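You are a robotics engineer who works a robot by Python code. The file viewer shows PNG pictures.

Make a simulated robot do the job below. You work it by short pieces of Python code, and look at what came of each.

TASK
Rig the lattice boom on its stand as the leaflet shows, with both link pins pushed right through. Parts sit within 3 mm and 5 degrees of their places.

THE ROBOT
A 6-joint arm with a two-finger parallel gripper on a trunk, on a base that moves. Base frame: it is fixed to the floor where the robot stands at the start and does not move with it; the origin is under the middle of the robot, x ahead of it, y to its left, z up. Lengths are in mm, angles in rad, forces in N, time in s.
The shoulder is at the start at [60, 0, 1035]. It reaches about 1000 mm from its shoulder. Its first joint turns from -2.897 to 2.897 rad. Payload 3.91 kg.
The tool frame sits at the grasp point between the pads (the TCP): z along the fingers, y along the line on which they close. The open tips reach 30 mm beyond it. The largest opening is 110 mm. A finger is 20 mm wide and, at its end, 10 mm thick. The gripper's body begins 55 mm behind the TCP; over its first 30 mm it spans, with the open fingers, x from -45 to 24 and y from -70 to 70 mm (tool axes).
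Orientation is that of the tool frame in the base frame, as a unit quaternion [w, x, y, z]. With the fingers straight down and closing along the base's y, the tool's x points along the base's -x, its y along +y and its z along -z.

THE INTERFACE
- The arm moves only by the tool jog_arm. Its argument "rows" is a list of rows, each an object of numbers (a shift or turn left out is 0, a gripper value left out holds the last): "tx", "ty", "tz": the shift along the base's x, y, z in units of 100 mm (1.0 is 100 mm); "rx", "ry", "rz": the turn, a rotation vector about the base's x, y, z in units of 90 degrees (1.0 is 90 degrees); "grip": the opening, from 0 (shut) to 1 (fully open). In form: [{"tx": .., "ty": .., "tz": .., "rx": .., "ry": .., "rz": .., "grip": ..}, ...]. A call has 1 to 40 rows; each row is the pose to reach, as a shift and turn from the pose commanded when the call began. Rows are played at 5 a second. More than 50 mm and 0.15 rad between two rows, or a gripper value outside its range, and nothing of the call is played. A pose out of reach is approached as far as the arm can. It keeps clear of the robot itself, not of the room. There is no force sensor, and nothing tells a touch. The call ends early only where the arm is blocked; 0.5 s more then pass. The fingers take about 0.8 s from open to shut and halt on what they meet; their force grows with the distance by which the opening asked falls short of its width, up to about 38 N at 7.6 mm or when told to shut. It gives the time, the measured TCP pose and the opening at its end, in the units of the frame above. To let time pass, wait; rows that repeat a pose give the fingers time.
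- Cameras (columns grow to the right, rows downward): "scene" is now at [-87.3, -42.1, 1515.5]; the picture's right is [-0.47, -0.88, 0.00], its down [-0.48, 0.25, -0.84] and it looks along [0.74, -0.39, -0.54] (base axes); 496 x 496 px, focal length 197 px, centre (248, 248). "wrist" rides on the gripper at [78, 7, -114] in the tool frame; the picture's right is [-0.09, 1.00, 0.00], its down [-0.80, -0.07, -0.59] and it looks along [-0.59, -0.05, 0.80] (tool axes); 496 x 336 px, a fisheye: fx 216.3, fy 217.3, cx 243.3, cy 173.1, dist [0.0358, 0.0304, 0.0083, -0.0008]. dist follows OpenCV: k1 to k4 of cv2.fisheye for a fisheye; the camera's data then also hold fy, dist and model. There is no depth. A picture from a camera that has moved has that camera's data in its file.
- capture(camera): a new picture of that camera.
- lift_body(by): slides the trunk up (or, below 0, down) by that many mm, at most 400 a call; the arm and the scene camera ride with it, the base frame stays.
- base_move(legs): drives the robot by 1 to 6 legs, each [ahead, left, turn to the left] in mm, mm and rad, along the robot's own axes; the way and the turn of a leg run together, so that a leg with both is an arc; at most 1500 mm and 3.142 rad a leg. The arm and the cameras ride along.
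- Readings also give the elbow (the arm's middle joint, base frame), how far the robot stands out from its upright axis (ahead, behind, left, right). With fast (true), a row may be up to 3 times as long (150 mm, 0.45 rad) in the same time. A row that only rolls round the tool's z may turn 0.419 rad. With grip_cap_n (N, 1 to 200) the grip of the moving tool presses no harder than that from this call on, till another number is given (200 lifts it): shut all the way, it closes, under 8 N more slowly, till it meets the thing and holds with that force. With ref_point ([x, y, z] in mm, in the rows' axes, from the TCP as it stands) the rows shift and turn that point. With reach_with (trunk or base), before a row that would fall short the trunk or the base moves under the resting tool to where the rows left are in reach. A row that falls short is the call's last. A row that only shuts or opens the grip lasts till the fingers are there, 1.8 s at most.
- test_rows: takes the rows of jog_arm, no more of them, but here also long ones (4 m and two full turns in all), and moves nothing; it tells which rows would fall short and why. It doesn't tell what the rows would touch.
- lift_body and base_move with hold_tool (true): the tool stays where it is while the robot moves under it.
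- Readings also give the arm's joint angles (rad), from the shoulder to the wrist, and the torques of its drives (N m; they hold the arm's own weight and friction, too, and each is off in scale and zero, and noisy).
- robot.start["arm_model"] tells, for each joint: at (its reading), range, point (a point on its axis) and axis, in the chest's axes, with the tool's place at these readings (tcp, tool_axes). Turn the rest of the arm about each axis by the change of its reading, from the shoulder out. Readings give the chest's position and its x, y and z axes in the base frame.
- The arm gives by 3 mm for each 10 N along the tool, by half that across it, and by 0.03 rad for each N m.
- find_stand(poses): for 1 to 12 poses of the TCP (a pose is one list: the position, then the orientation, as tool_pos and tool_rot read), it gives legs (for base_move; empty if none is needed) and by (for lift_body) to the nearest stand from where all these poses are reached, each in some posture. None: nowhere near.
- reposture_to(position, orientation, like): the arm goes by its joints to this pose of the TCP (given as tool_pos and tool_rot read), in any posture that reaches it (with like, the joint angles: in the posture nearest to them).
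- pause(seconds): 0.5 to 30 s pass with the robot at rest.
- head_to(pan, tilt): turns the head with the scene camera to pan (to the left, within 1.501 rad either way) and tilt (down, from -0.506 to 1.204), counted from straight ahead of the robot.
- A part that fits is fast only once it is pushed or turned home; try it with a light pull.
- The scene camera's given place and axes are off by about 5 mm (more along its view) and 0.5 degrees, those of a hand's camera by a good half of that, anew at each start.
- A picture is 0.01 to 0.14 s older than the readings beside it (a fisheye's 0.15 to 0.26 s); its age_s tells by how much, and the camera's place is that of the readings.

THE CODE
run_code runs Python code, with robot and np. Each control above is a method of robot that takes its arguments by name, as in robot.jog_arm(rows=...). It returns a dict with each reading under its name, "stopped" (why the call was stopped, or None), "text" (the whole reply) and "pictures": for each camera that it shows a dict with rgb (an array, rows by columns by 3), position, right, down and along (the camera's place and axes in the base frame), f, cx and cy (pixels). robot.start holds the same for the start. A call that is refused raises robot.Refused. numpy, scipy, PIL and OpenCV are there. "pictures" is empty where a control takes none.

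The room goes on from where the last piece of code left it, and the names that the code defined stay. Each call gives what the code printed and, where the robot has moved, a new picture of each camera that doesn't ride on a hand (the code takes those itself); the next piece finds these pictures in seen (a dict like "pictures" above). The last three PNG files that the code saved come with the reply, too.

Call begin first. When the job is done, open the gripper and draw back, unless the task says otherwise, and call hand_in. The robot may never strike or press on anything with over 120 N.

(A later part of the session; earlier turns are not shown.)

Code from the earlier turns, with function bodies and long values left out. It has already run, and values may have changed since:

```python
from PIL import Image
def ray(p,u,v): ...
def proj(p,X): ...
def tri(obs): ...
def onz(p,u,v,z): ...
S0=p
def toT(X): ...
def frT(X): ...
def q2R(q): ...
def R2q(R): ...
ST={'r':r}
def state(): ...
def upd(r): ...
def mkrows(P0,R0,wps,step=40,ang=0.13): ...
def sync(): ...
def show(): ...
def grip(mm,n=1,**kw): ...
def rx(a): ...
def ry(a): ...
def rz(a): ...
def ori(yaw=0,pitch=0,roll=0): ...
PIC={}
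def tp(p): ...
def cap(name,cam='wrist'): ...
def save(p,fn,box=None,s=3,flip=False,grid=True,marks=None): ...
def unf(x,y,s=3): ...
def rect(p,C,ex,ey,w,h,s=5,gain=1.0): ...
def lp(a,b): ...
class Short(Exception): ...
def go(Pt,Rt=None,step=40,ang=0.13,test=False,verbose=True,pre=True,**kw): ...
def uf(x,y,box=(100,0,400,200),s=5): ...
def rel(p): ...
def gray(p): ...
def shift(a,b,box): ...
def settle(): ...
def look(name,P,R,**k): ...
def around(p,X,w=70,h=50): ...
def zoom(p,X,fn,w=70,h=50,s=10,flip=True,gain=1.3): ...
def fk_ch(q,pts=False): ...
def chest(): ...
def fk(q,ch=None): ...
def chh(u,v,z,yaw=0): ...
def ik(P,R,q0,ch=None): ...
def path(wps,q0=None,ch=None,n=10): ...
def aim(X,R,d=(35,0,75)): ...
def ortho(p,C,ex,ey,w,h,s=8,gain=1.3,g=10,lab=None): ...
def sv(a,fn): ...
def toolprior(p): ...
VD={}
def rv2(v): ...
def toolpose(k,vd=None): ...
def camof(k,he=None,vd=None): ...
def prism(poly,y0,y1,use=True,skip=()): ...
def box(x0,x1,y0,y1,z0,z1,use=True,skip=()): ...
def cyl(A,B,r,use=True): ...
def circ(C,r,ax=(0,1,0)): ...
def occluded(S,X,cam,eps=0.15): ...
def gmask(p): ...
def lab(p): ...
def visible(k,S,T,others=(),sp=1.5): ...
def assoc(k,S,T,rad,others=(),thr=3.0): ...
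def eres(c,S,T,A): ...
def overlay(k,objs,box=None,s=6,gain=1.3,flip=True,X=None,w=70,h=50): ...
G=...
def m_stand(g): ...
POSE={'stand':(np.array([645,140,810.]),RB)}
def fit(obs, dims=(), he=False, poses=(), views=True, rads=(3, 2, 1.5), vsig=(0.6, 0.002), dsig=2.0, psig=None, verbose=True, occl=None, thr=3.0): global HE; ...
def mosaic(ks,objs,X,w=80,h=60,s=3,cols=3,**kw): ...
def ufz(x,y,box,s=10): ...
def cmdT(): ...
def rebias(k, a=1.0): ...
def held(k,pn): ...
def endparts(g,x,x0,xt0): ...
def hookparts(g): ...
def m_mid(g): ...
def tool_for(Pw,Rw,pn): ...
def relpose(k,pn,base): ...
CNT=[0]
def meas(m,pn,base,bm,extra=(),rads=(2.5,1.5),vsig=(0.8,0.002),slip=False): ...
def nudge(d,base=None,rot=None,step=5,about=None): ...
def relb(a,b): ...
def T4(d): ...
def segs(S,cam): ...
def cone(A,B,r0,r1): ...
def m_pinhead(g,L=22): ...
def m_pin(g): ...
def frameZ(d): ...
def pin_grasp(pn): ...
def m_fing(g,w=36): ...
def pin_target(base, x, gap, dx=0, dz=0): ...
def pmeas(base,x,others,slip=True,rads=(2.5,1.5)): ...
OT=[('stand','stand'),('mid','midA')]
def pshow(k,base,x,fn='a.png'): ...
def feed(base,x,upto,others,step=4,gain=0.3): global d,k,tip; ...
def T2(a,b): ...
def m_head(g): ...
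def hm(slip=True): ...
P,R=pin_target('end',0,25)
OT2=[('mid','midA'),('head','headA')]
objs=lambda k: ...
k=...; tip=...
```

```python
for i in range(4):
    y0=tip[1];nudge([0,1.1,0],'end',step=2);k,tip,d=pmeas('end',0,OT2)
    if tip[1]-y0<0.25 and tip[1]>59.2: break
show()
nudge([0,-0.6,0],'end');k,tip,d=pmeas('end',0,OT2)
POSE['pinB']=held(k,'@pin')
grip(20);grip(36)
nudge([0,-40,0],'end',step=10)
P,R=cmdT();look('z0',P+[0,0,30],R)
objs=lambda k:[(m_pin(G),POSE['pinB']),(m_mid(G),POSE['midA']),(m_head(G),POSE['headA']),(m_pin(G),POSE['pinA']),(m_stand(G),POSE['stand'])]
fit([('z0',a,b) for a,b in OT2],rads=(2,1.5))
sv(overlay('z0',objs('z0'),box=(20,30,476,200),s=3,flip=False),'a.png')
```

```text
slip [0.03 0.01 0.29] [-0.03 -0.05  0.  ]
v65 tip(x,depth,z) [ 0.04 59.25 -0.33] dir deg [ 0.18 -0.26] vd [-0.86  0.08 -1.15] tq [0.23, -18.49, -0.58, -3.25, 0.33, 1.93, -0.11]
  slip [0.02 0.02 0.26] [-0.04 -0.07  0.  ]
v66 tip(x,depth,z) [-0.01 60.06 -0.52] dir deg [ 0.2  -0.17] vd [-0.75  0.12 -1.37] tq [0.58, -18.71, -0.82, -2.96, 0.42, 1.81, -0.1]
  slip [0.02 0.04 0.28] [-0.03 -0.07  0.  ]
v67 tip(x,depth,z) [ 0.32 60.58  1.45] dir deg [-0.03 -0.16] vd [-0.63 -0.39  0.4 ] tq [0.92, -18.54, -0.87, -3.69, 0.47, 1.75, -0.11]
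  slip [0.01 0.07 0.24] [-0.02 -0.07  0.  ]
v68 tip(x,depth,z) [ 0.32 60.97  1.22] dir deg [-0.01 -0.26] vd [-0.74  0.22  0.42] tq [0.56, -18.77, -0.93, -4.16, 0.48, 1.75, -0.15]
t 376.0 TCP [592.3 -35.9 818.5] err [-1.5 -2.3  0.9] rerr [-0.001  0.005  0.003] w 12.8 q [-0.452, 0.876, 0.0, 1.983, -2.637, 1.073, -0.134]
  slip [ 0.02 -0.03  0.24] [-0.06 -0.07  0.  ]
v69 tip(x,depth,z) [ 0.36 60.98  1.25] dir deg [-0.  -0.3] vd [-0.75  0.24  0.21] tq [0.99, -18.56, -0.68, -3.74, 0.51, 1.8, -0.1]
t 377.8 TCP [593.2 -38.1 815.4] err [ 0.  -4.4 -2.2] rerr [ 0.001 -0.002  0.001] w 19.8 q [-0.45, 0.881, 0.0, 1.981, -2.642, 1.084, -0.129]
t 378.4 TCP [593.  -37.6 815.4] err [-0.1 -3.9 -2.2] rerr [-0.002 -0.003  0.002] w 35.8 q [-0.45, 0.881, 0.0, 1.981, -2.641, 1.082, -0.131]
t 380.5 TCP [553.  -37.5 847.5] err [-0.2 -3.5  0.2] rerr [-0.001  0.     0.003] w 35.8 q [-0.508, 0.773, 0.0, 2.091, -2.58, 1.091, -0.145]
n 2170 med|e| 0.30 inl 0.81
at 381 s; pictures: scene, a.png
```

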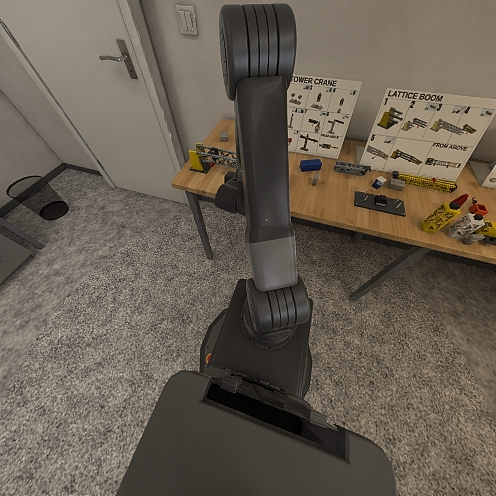

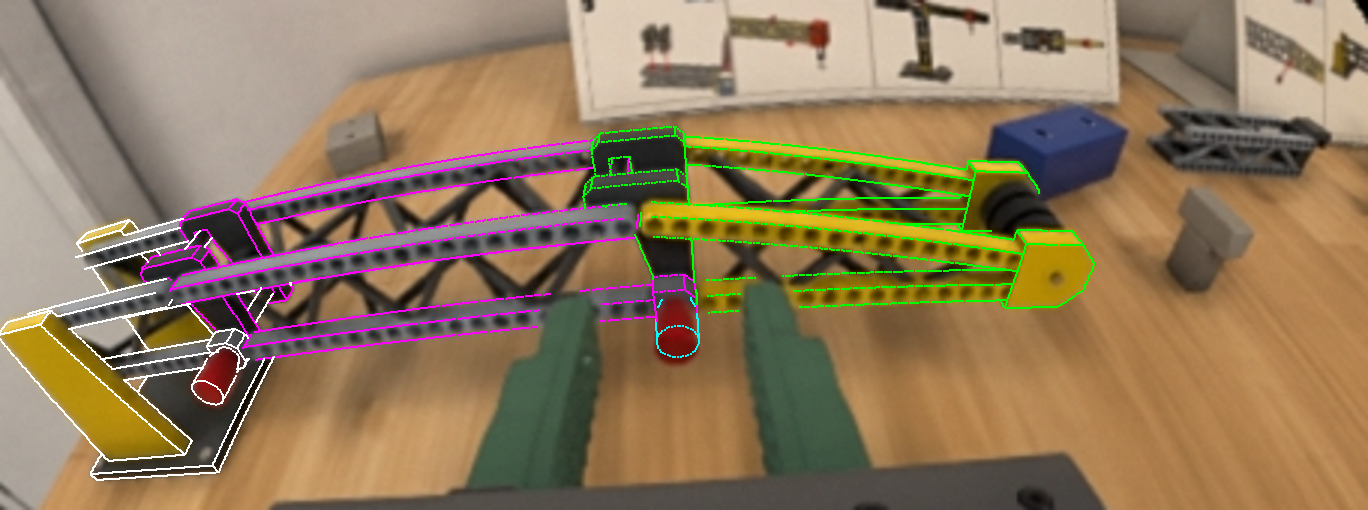

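```python
go([520,-36,900],ori(0,70,180))
go([530,-36,980],ori(0,50,-170),ang=0.07)
go([600,-76,1000],ori(0,25,-90),ang=0.1)
go([640,-76,980],ori(0,0));grip(110)
r=upd(robot.base_move(legs=[[150,190,0]]));sync();show();print(chest()[0])
FK=[]
for n,P,R in [('f0',[760,140,915],ori(0,-22)),('f1',[650,140,915],ori(0,12)),('f2',[650,-36,915],ori(0,12)),('f3',[760,-36,915],ori(0,-22)),('f4',[720,20,1010],ori(0,-8))]:
    try: look(n,P,R);FK.append(n)
    except Short as e: print(n,e)
Pe,Re=POSE['end'];POSE['pinB']=(Pe+Re@[0,-28,0],np.stack([Re[:,2],np.cross(Re[:,1],Re[:,2]),Re[:,1]],1))
obsF=[(k,m,pn) for k in FK for m,pn in[('stand','stand'),('mid','midA'),('head','headA'),('pin','pinA'),('pin','pinB')]]
pp=[1,1,3,.005,.005,1e-4]
fit(obsF,poses=['midA','headA','pinA','pinB'],rads=(3,2,1.5),psig={'pinA':pp,'pinB':pp})
POSE['end']=(POSE['midA'][0]+POSE['midA'][1]@[G['L'],0,0],POSE['midA'][1])
print('mid/stand',relb('midA','stand'));print('head/end',relb('headA','end'));print('head/stand',relb('headA','stand'));print('pinA',relb('pinA','stand')[0],'pinB',relb('pinB','end')[0])
def crop(k,X,w=45,h=45,s=7):
    c=camof(k);b=around(c,X,w,h);return np.array(Image.fromarray(np.clip(c['rgb']*1.35,0,255).astype(np.uint8)).crop(b).resize((2*w*s,2*h*s),Image.BICUBIC).rotate(180))
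sv(np.vstack([np.hstack([crop('f0',[665,140,815]),crop('f3',[665,-36,815])]),np.hstack([crop('f1',[630,140,815]),crop('f2',[630,-36,815])])]),'a.png')
save(PIC['f4'],'b.png',box=(0,0,496,220),s=3,flip=True)
```

```text
t 381.9 TCP [519.  -38.8 901.4] err [-1.  -2.8  1.4] rerr [0.003 0.002 0.005] w 35.8 q [-0.564, 0.545, 0.0, 2.154, -2.417, 0.864, -0.302]
t 383.6 TCP [529.3 -37.9 980.5] err [-0.7 -1.9  0.5] rerr [-0.002  0.002 -0.001] w 35.8 q [-0.674, 0.304, 0.0, 1.953, -1.321, 0.522, -1.203]
t 386.9 TCP [ 599.4  -78.8 1000.4] err [-0.6 -2.8  0.4] rerr [ 0.004 -0.003  0.   ] w 35.8 q [-0.517, 0.419, 0.0, 1.436, -0.269, 0.918, -0.922]
t 389.9 TCP [640.6 -78.3 979.3] err [ 0.6 -2.3 -0.7] rerr [ 0.001  0.006 -0.002] w 35.8 q [-0.408, 0.686, 0.0, 0.977, 0.003, 1.48, 0.419]
t 391.0 TCP [640.1 -78.2 979.6] err [ 0.1 -2.2 -0.4] rerr [ 0.001  0.006 -0.002] w 109.6 q [-0.41, 0.686, 0.0, 0.979, 0.002, 1.48, 0.421]
t 393.1 TCP [789.8 113.1 979.5] err [0. 0. 0.] rerr [0. 0. 0.] w 109.6 q [-0.41, 0.686, 0.0, 0.981, 0.002, 1.478, 0.421]
[167.07  -66.861 904.7  ]
t 394.2 TCP [758.5 139.3 915. ] err [-1.5 -0.7  0. ] rerr [-0.001  0.001  0.003] w 109.6 q [-0.417, 0.86, 0.0, 0.874, 0.159, 1.758, 0.428]
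t 396.0 TCP [649.1 139.6 915. ] err [-0.9 -0.4  0. ] rerr [ 0.002 -0.004 -0.002] w 109.6 q [-0.637, 0.414, 0.0, 1.642, -0.159, 0.918, 0.733]
t 398.0 TCP [649.7 -36.3 915.1] err [-0.3 -0.3  0.1] rerr [ 0.002 -0.002  0.002] w 109.6 q [-0.241, 0.307, 0.0, 1.768, -0.068, 0.86, 0.29]
t 399.9 TCP [759.9 -36.5 915.4] err [-0.1 -0.5  0.4] rerr [-0.     0.003  0.001] w 109.6 q [-0.147, 0.787, 0.0, 1.025, 0.059, 1.71, 0.152]
t 402.1 TCP [ 719.3   20.9 1010.6] err [-0.7  0.9  0.6] rerr [-0.002  0.    -0.001] w 109.6 q [-0.279, 0.522, 0.0, 1.152, 0.038, 1.602, 0.286]
n 10600 med|e| 0.17 inl 0.88
midA [651.09 140.19 812.24] [ 0.47 -0.32  0.33] sd [0.12 0.09 0.13] [0.11 0.08 0.05]
headA [652.3  -36.25 810.81] [ 0.63 -0.17  0.34] sd [0.17 0.19 0.24] [0.14 0.09 0.06]
pinA [622.41 139.87 812.31] [-69.87  68.99 -68.76] sd [0.37 0.2  0.24] [0.24 0.27 0.01]
pinB [623.07 -36.2  810.46] [-68.76  69.   -68.96] sd [0.42 0.23 0.29] [0.25 0.27 0.01]
mid/stand (array([ 0.07,  0.53, -0.27]), array([ 0.28,  0.5 , -0.02]))
head/end (array([ 0.1 ,  0.2 , -0.01]), array([-0.15,  0.17,  0.01]))
head/stand (array([176.51,   0.66,  -1.8 ]), array([ 0.12,  0.66, -0.01]))
pinA [  0.22 -28.15  -0.18] pinB [ -0.12 -29.03  -0.19]
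at 403 s; pictures: scene, a.png, b.png
```

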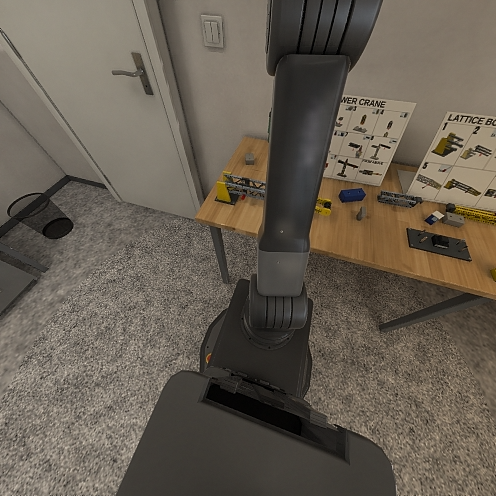

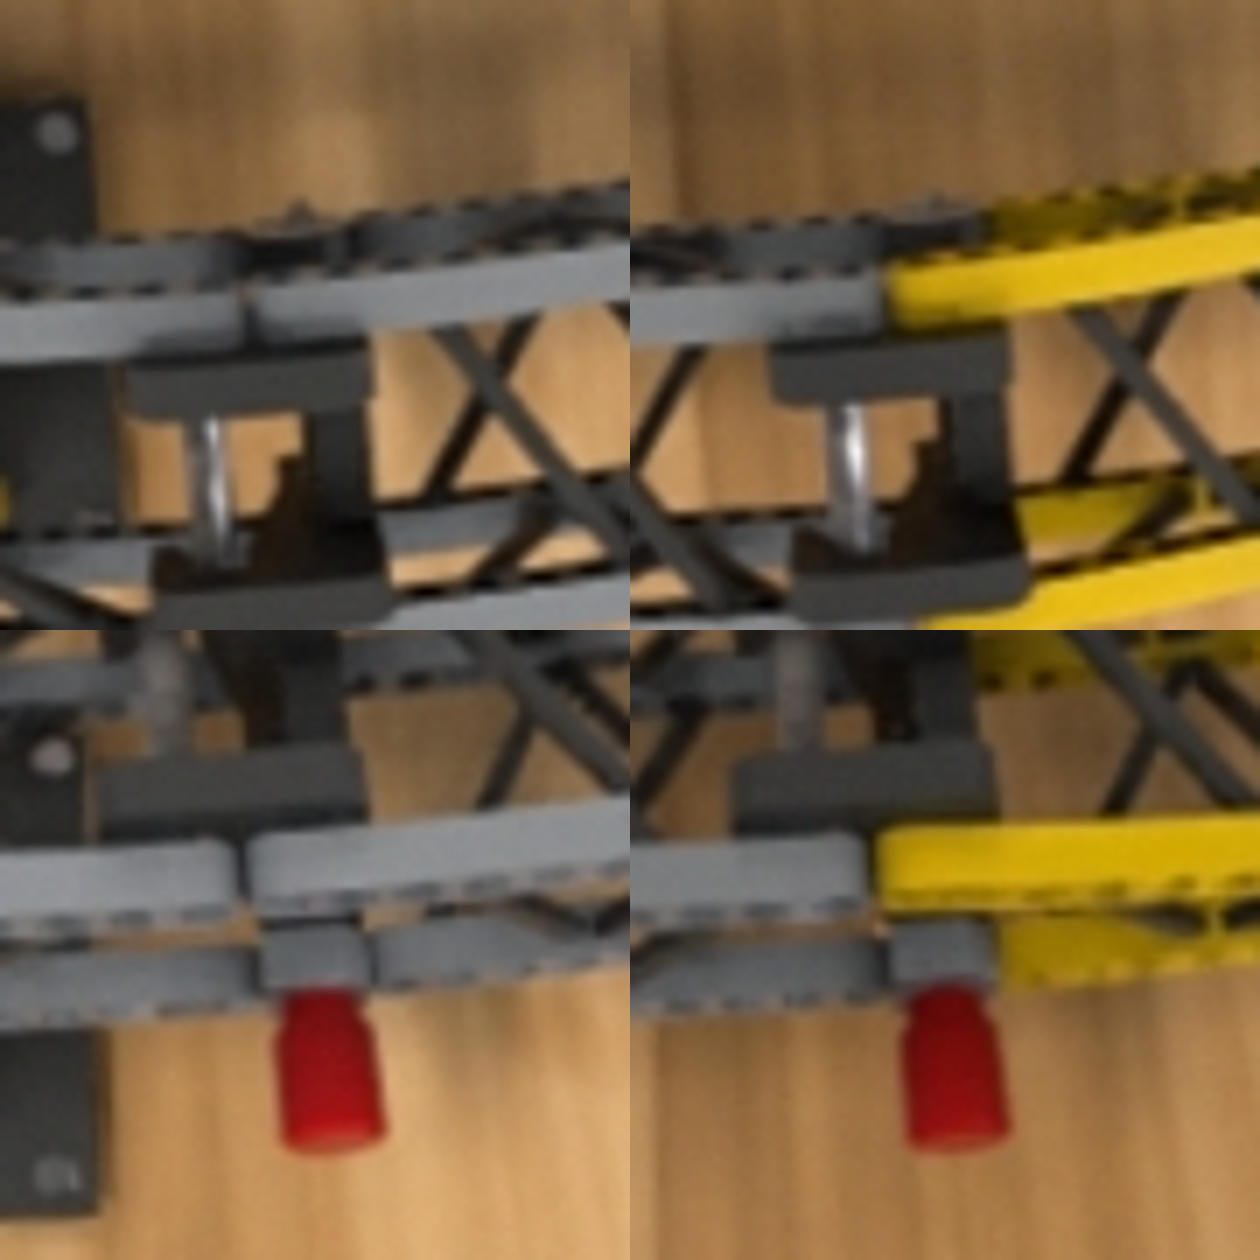

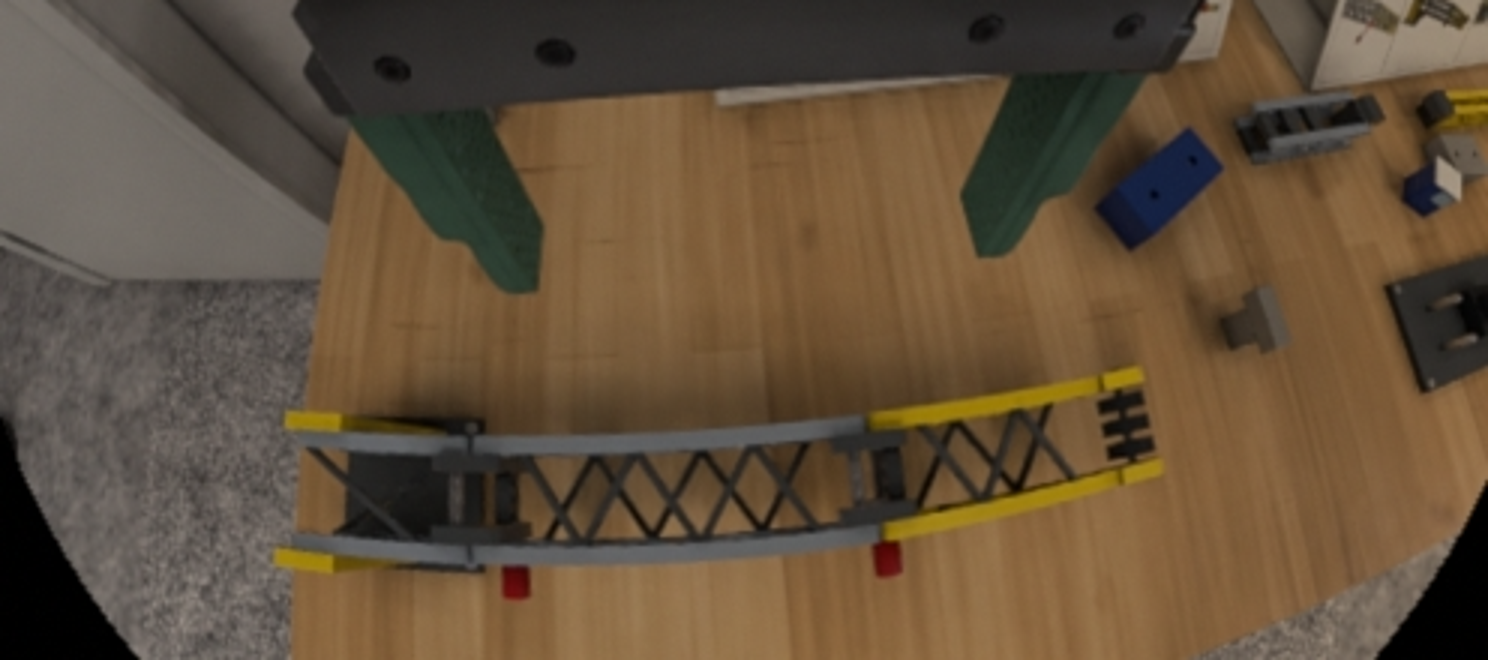

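```python
go([640,20,960],ori(-90,0))
for n,v in[('ga',140),('gb',-36.2)]:
    look(n,[612,v-50,900],ori(-90,0))
def pincheck(pairs):
    ims=[]
    for n,pn,base,ot in pairs:
        fit([(n,a,b) for a,b in ot],rads=(2,1.5),verbose=False,occl=[(n,'pin',pn)])
        fit([(n,'pin',pn)],poses=[pn],views=False,rads=(2,1.5),psig={pn:[.2,.3,3,.003,.003,1e-4]},occl=[(n,a,b) for a,b in ot],verbose=False);print(pn,relb(pn,base)[0])
        Pb,Rb=POSE[base];ims.append(ortho(camof(n),Pb+Rb@[0,-34,0],Rb[:,0],-Rb[:,1],30,40,20,gain=1.4,g=5,lab=(0,34)))
    sv(np.hstack(ims),'a.png')
pincheck([('ga','pinA','stand',OT),('gb','pinB','end',OT2)])
```

```text
t 406.4 TCP [639.6  18.7 961.2] err [-0.4 -1.3  1.2] rerr [-0.003  0.002  0.004] w 109.6 q [-0.354, 0.328, 0.0, 1.569, -0.003, 1.248, 1.932]
t 407.5 TCP [609.6  91.1 898.7] err [-2.4  1.1 -1.3] rerr [-0.006  0.002  0.003] w 109.6 q [-0.539, 0.393, 0.0, 1.682, -0.005, 1.07, 2.119]
t 409.5 TCP [610.9 -88.  901.7] err [-1.1 -1.8  1.7] rerr [-0.002  0.001  0.004] w 109.6 q [-0.11, 0.328, 0.0, 1.763, -0.002, 1.051, 1.686]
pinA [  0.26 -28.31  -0.18]
pinB [ -0.05 -29.29  -0.18]
at 410 s; pictures: scene, a.png
```

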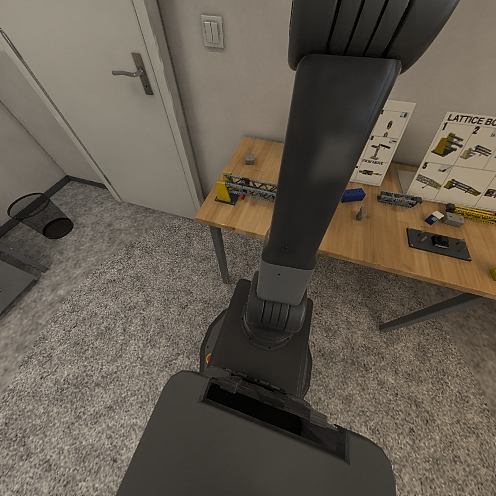

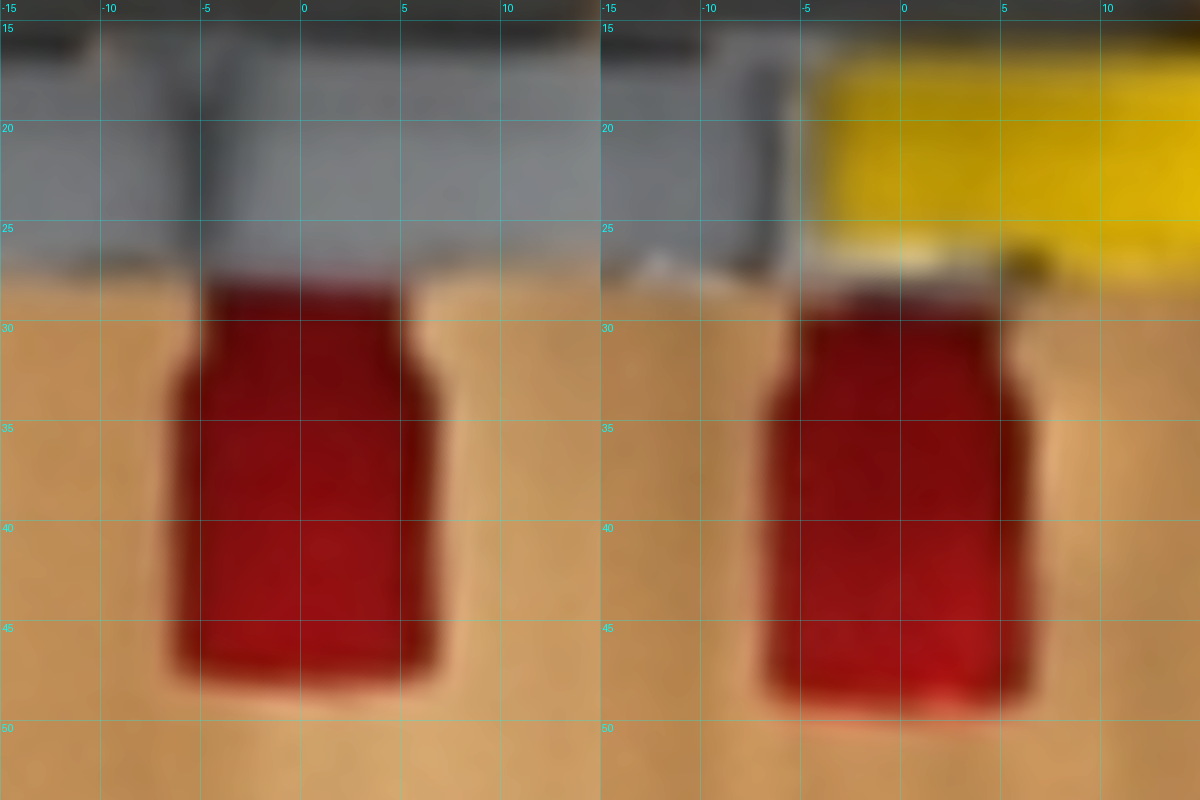

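```python
go([584,-36.2,900],ori(-89.7,0));grip(0,grip_cap_n=20)
go([584,-36.2,831],ori(-89.7,0),step=15)
def bmeas():
    CNT[0]+=1;k='v%d'%CNT[0];settle();cap(k)
    POSE['mB']=POSE.get('mB',POSE['midA'])
    fit([(k,a,b) for a,b in OT2],rads=(3,2,1.5),verbose=False,vsig=(1.5,0.004),occl=[(k,'pin','pinB')])
    fit([(k,'pin','pinB')],poses=['pinB'],views=False,rads=(2,1.5),psig={'pinB':[.05,.1,3,.001,.001,1e-4]},occl=[(k,a,b) for a,b in OT2],verbose=False)
    Pt,Rt=toolpose(k);Pe,Re=POSE['end'];print(k,'pin',relb('pinB','end')[0],'tcp rel',(Re.T@(Pt-Pe)).round(2),'cmd',cmdT()[0].round(1),'vd',VD[k][:3].round(2),'tq',ST['r']['joint torques']);return k
k=bmeas()
sv(overlay(k,[(m_pin(G),POSE['pinB']),(m_mid(G),POSE['midA']),(m_head(G),POSE['headA'])],box=(200,60,360,170),s=8),'a.png')
```

```text
t 410.9 TCP [582.4 -36.5 901. ] err [-1.6 -0.3  1. ] rerr [-0.006 -0.001 -0.001] w 109.6 q [-0.262, 0.274, 0.0, 1.838, -0.007, 1.031, 1.841]
t 415.6 TCP [582.2 -36.7 901. ] err [-1.8 -0.5  1. ] rerr [-0.009  0.001 -0.004] w 0.0 q [-0.262, 0.272, 0.0, 1.838, -0.007, 1.033, 1.841]
t 417.0 TCP [583.7 -35.9 831.1] err [-0.3  0.3  0.1] rerr [-0.009  0.001 -0.004] w 0.0 q [-0.262, 0.41, 0.0, 1.922, -0.009, 0.815, 1.843]
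v70 pin [ -0.05 -29.29  -0.18] tcp rel [  0.52 -69.32  20.95] cmd [584.  -36.2 831. ] vd [-0.51 -0.81 -0.42] tq [0.21, -12.51, -0.58, -5.83, -0.48, 0.48, -0.16]
at 418 s; pictures: scene, a.png
```

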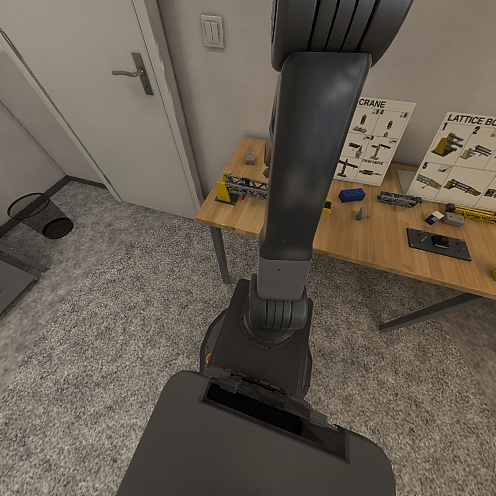

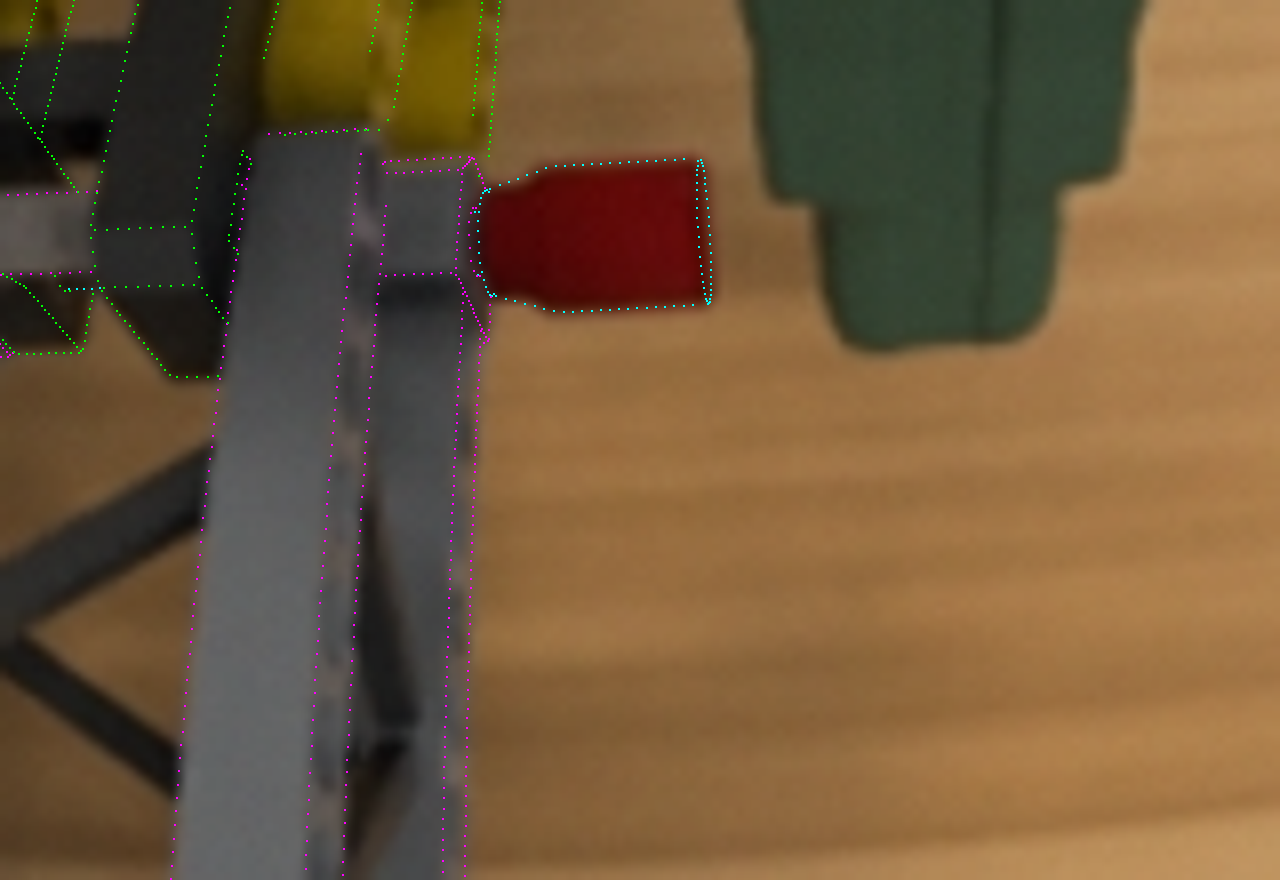

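```python
nudge([0,8.5,0],'end',step=3);k=bmeas()
for i in range(6):
    nudge([0,1,0],'end');k=bmeas()
    if relb('pinB','end')[0][1]>-28.4: break
sv(overlay(k,[(m_pin(G),POSE['pinB']),(m_mid(G),POSE['midA']),(m_head(G),POSE['headA'])],box=(200,60,360,170),s=8),'a.png')
```

```text
v71 pin [ -0.07 -29.45  -0.19] tcp rel [  0.97 -60.61  21.58] cmd [592.5 -36.2 831. ] vd [-0.13 -0.54 -0.58] tq [-0.07, -12.61, -1.01, -5.69, -0.52, 0.43, -0.1]
v72 pin [ -0.08 -29.46  -0.19] tcp rel [  0.77 -60.09  21.17] cmd [593.5 -36.1 831.1] vd [-0.11 -0.54 -0.58] tq [-0.4, -12.29, -1.08, -6.13, -0.51, 0.48, -0.18]
v73 pin [ -0.1  -28.92  -0.19] tcp rel [  1.23 -58.29  20.71] cmd [594.5 -36.1 831.1] vd [ 0.24  0.02 -0.71] tq [-0.01, -12.62, -1.06, -6.08, -0.55, 0.48, -0.13]
v74 pin [ -0.12 -28.69  -0.19] tcp rel [  0.99 -57.82  21.38] cmd [595.5 -36.1 831.1] vd [ 0.47 -0.31 -0.45] tq [-0.08, -12.63, -0.62, -5.87, -0.48, 0.47, -0.14]
v75 pin [ -0.15 -28.44  -0.2 ] tcp rel [  0.86 -57.47  21.09] cmd [596.5 -36.1 831.1] vd [ 0.39 -0.34 -0.37] tq [-0.09, -12.76, -0.61, -6.23, -0.52, 0.35, -0.13]
v76 pin [ -0.11 -28.38  -0.19] tcp rel [  1.29 -57.18  21.36] cmd [597.5 -36.1 831.1] vd [-1.05  0.03 -0.4 ] tq [-0.25, -12.54, -0.98, -7.13, -0.66, -0.09, -0.11]
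at 424 s; pictures: scene, a.png
```

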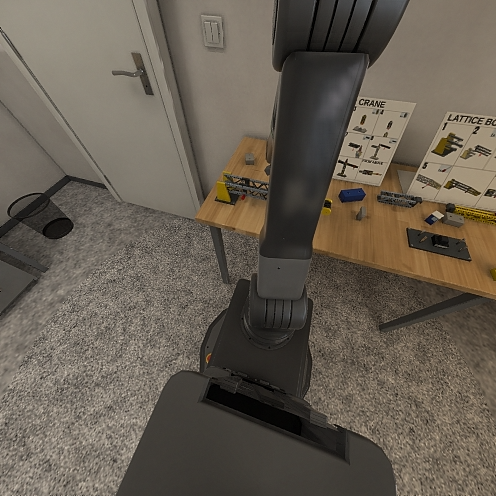

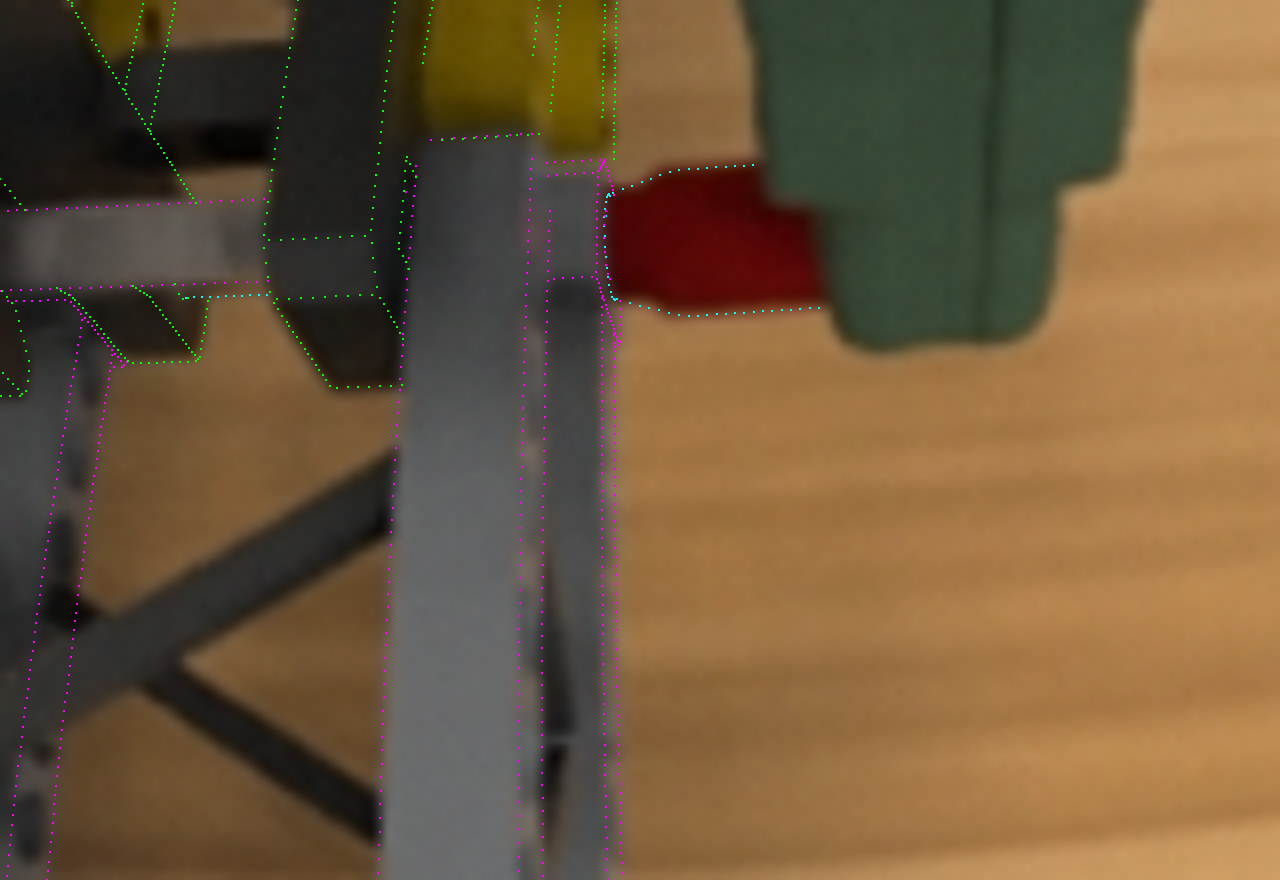

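```python
nudge([0,-5,0],'end',step=1);nudge([0,-12,0],'end')
go([582,-36,910],None,step=20);grip(110)
for n,v in[('gb2',-36.2),('ga2',140)]:
    look(n,[612,v-50,900],ori(-90,0))
go([660,60,970],ori(0,0))
FK2=[]
for n,P,R in [('e0',[760,140,915],ori(0,-22)),('e3',[760,-36,915],ori(0,-22)),('e2',[640,-36,915],ori(0,20)),('e4',[620,20,980],ori(0,25))]:
    try: look(n,P,R);FK2.append(n)
    except Short as e: print(n,e)
obsF=[(k,m,pn) for k in FK2+['ga2','gb2'] for m,pn in[('stand','stand'),('mid','midA'),('head','headA'),('pin','pinA'),('pin','pinB')]]
fit(obsF,poses=['midA','headA','pinA','pinB'],rads=(3,2,1.5),psig={'pinA':pp,'pinB':pp},verbose=False)
POSE['end']=(POSE['midA'][0]+POSE['midA'][1]@[G['L'],0,0],POSE['midA'][1])
print('mid/stand',relb('midA','stand'));print('head/end',relb('headA','end'));print('head/stand',relb('headA','stand'))
pincheck([('ga2','pinA','stand',OT),('gb2','pinB','end',OT2)])
sv(np.hstack([crop('e0',[665,140,815]),crop('e3',[665,-36,815])]),'b.png')
save(PIC['e4'],'c.png',box=(0,0,496,220),s=3,flip=True)
```

```text
t 427.7 TCP [581.  -37.7 910.5] err [-1.  -1.7  0.5] rerr [-0.003 -0.001 -0.001] w 0.0 q [-0.262, 0.253, 0.0, 1.826, -0.007, 1.063, 1.84]
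t 429.1 TCP [580.5 -37.7 910.7] err [-1.5 -1.7  0.7] rerr [-0.006  0.002 -0.001] w 110.0 q [-0.262, 0.253, 0.0, 1.826, -0.007, 1.066, 1.841]
t 430.0 TCP [611.  -87.9 900.4] err [-1.  -1.7  0.4] rerr [-0.006  0.002  0.004] w 110.0 q [-0.11, 0.332, 0.0, 1.761, -0.005, 1.052, 1.688]
t 432.0 TCP [609.6  91.3 900.2] err [-2.4  1.3  0.2] rerr [-0.011  0.002  0.003] w 110.0 q [-0.539, 0.393, 0.0, 1.681, -0.007, 1.075, 2.119]
t 435.6 TCP [658.6  59.4 971.6] err [-1.4 -0.6  1.6] rerr [-0.002 -0.     0.004] w 110.0 q [-0.421, 0.379, 0.0, 1.471, -0.002, 1.29, 0.428]
t 436.8 TCP [758.5 139.5 914.3] err [-1.5 -0.5 -0.7] rerr [0.    0.005 0.005] w 110.0 q [-0.417, 0.86, 0.0, 0.876, 0.159, 1.758, 0.424]
t 438.8 TCP [758.4 -36.8 913.7] err [-1.6 -0.8 -1.3] rerr [-0.001 -0.001  0.001] w 110.0 q [-0.148, 0.784, 0.0, 1.033, 0.058, 1.703, 0.152]
t 440.9 TCP [638.1 -36.  916. ] err [-1.9 -0.   1. ] rerr [-0.004 -0.004 -0.001] w 110.0 q [-0.271, 0.241, 0.0, 1.897, -0.157, 0.67, 0.386]
t 443.0 TCP [618.5  19.7 981.4] err [-1.5 -0.3  1.4] rerr [-0.002 -0.001 -0.004] w 110.0 q [-0.468, 0.101, 0.0, 1.876, -0.281, 0.789, 0.639]
mid/stand (array([-0.07,  0.63, -0.21]), array([ 0.34,  0.46, -0.04]))
head/end (array([0.04, 0.21, 0.11]), array([-0.22,  0.15, -0.02]))
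head/stand (array([176.32,   0.71,  -1.5 ]), array([ 0.12,  0.61, -0.06]))
pinA [  0.23 -28.38   0.1 ]
pinB [  0.19 -28.14  -0.23]
at 444 s; pictures: scene, a.png, b.png, c.png
```

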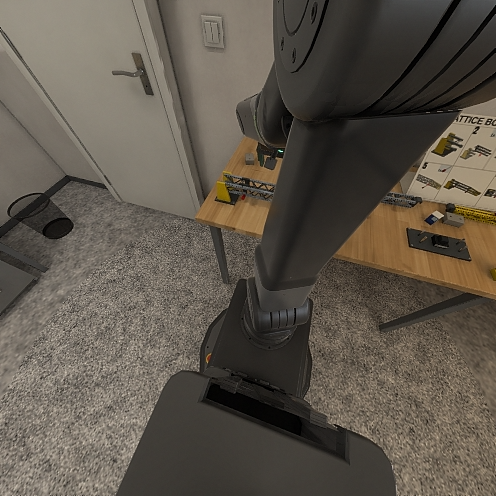

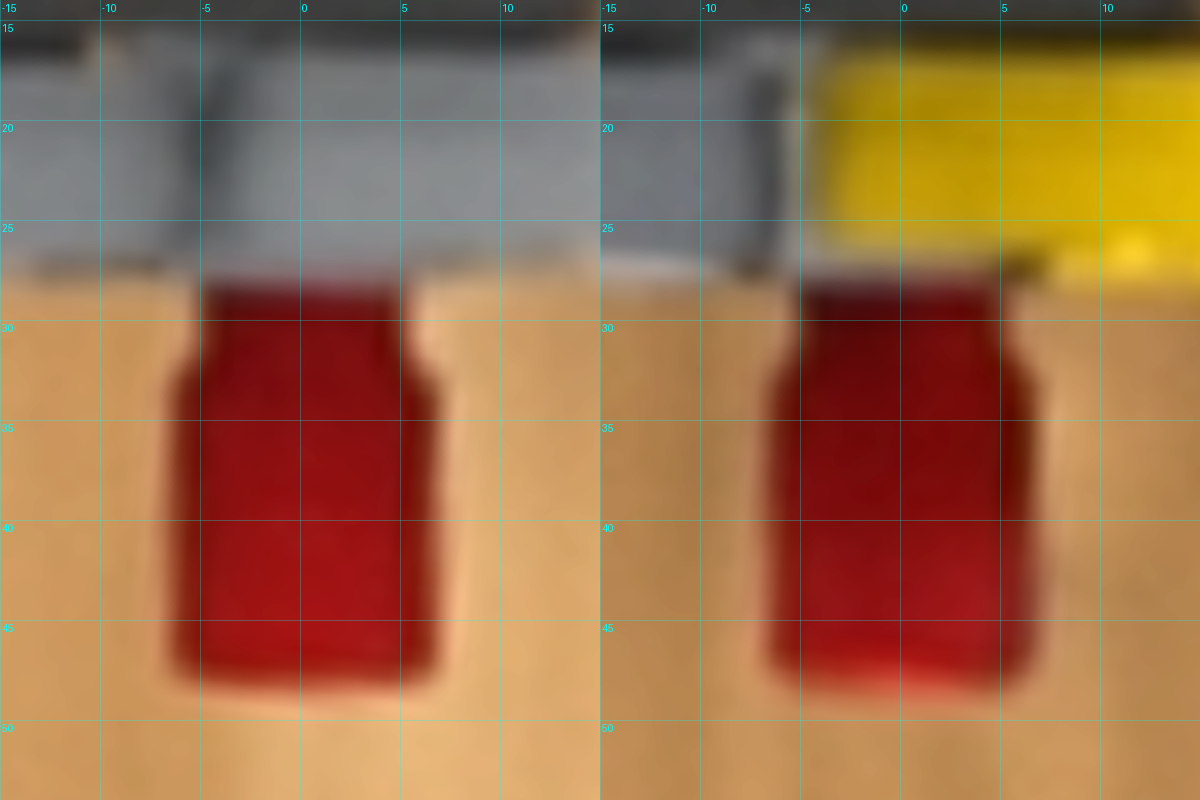

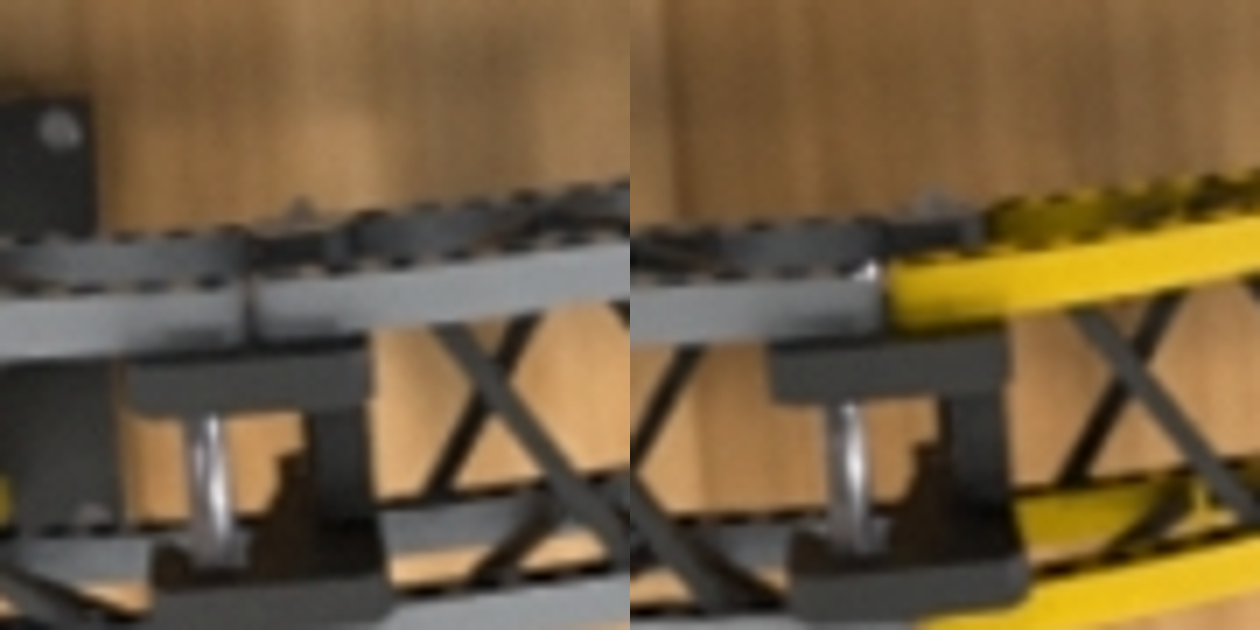

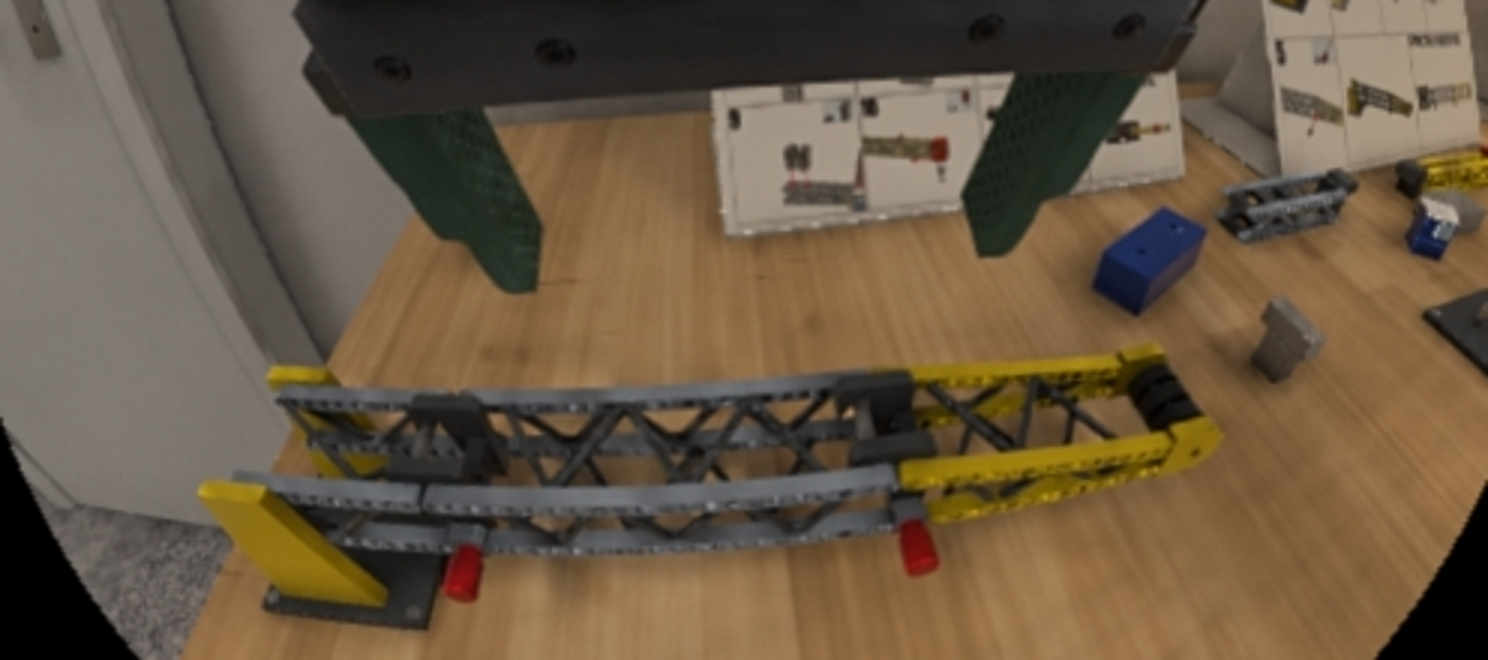

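```python
go([620,130,1080],ori(0,0))
r=upd(robot.lift_body(by=130));r=upd(robot.base_move(legs=[[-150,-130,0]]));sync();show()
upd(robot.head_to(pan=-0.35,tilt=0.6));upd(robot.pause(seconds=3))
sc=cap('end','scene')
A=ortho(tp(S0),[800,-450,770],[0,-1,0],[-1,0,0],1600,660,0.9,g=0);Bq=ortho(sc,[800,-450,770],[0,-1,0],[-1,0,0],1600,660,0.9,g=0)
sv(np.vstack([A,Bq]),'a.png')
```

```text
t 445.5 TCP [ 619.3  128.8 1081.4] err [-0.7 -1.2  1.4] rerr [-0.001 -0.006 -0.   ] w 110.0 q [-0.606, 0.283, 0.0, 1.278, -0.005, 1.576, 0.613]
t 449.3 TCP [ 472.6    0.7 1210.3] err [0. 0. 0.] rerr [0. 0. 0.] w 110.0 q [-0.606, 0.286, 0.0, 1.274, -0.003, 1.581, 0.613]
at 454 s; pictures: scene, a.png
```

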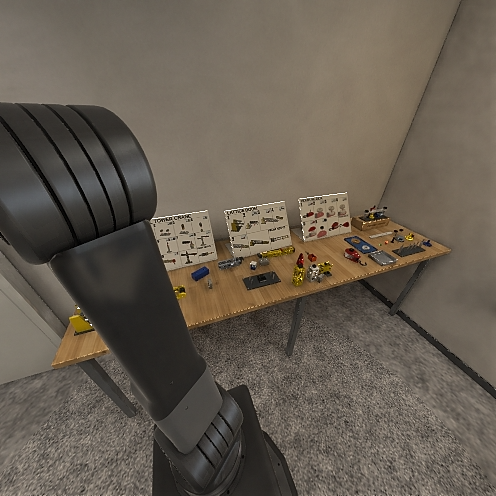

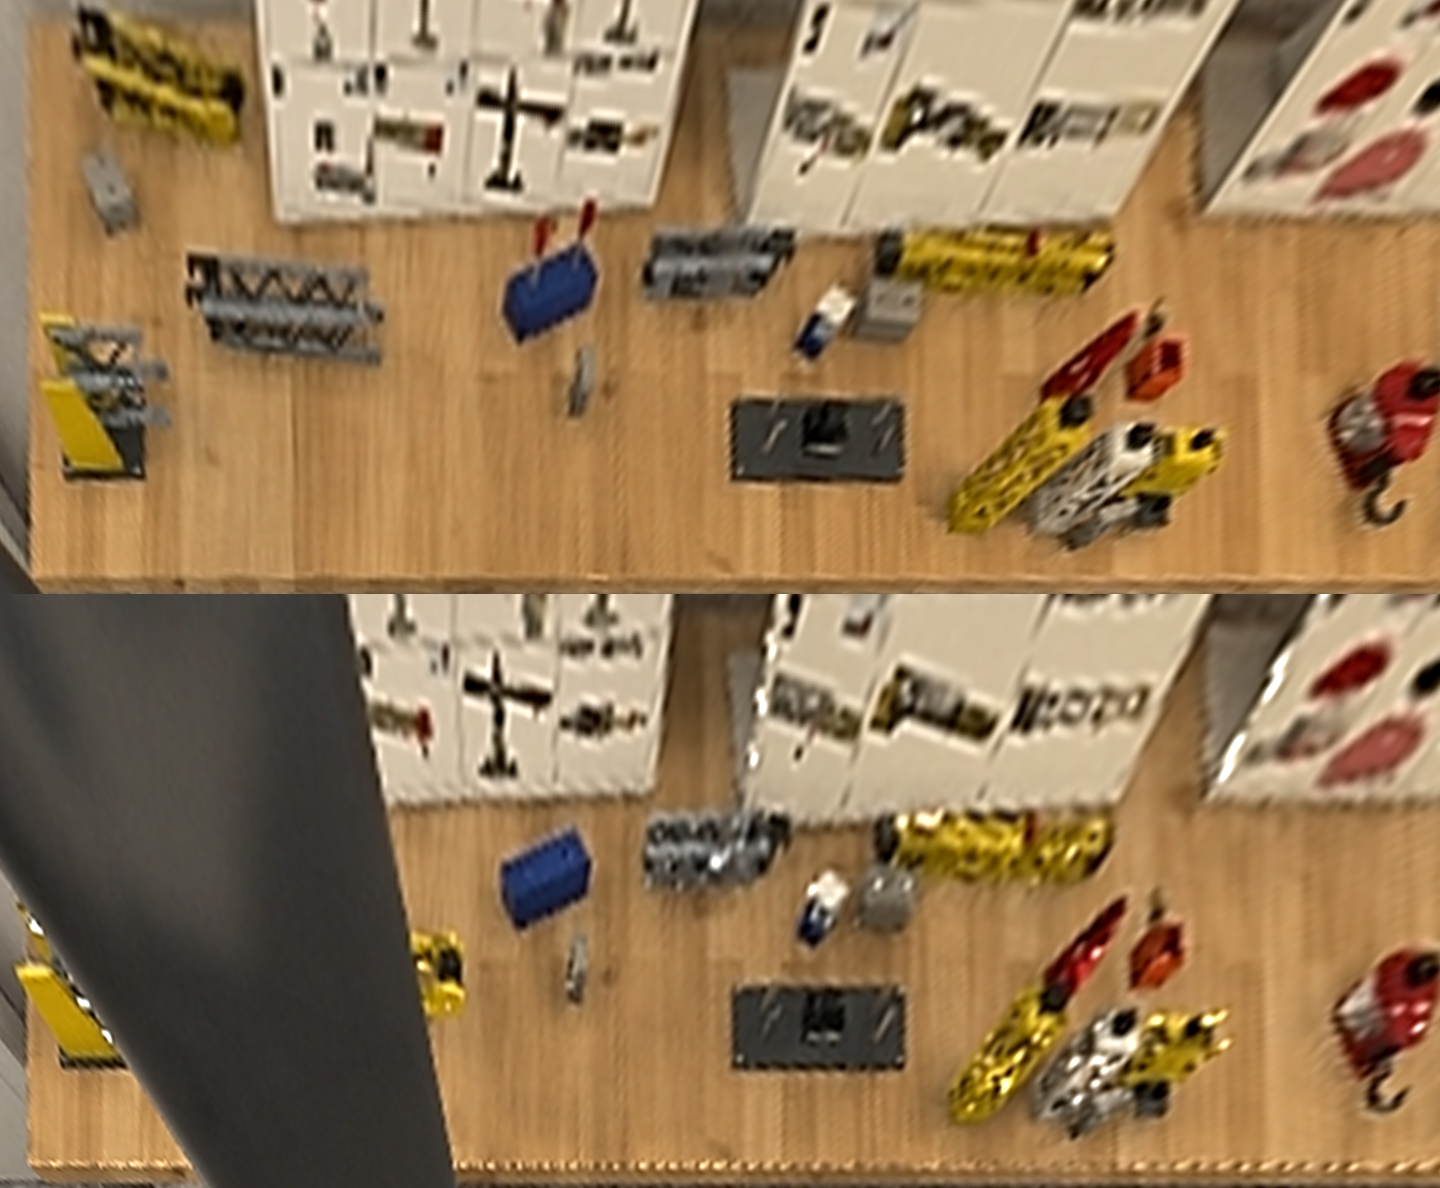

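```python
look('chk',[640,-450,1060],ori(-20,5))
A=ortho(camof('s0'),[760,-560,785],[0,-1,0],[-1,0,0],600,260,2.2,g=0);Bq=ortho(camof('chk'),[760,-560,785],[0,-1,0],[-1,0,0],600,260,2.2,g=0)
sv(np.vstack([A,Bq]),'a.png')
look('chk2',[560,20,1120],ori(0,20))
save(PIC['chk2'],'b.png',box=(0,0,496,220),s=3,flip=True)
go([480,20,1200],ori(0,0))
```

```text
t 457.4 TCP [ 636.8 -450.9 1059.6] err [-3.2 -0.9 -0.4] rerr [0.003 0.004 0.003] w 110.0 q [0.326, 0.73, 0.0, 1.052, 0.0, 1.274, 0.028]
t 461.5 TCP [ 557.3   20.5 1119.3] err [-2.7  0.5 -0.7] rerr [-0.003  0.001  0.002] w 110.0 q [-0.616, 0.407, 0.0, 1.459, -0.239, 1.005, 0.724]
t 463.2 TCP [ 478.2   19.4 1201.2] err [-1.8 -0.6  1.2] rerr [-0.005 -0.005 -0.   ] w 110.0 q [-0.634, 0.323, 0.0, 1.258, -0.005, 1.56, 0.641]
at 463 s; pictures: scene, a.png, b.png
```

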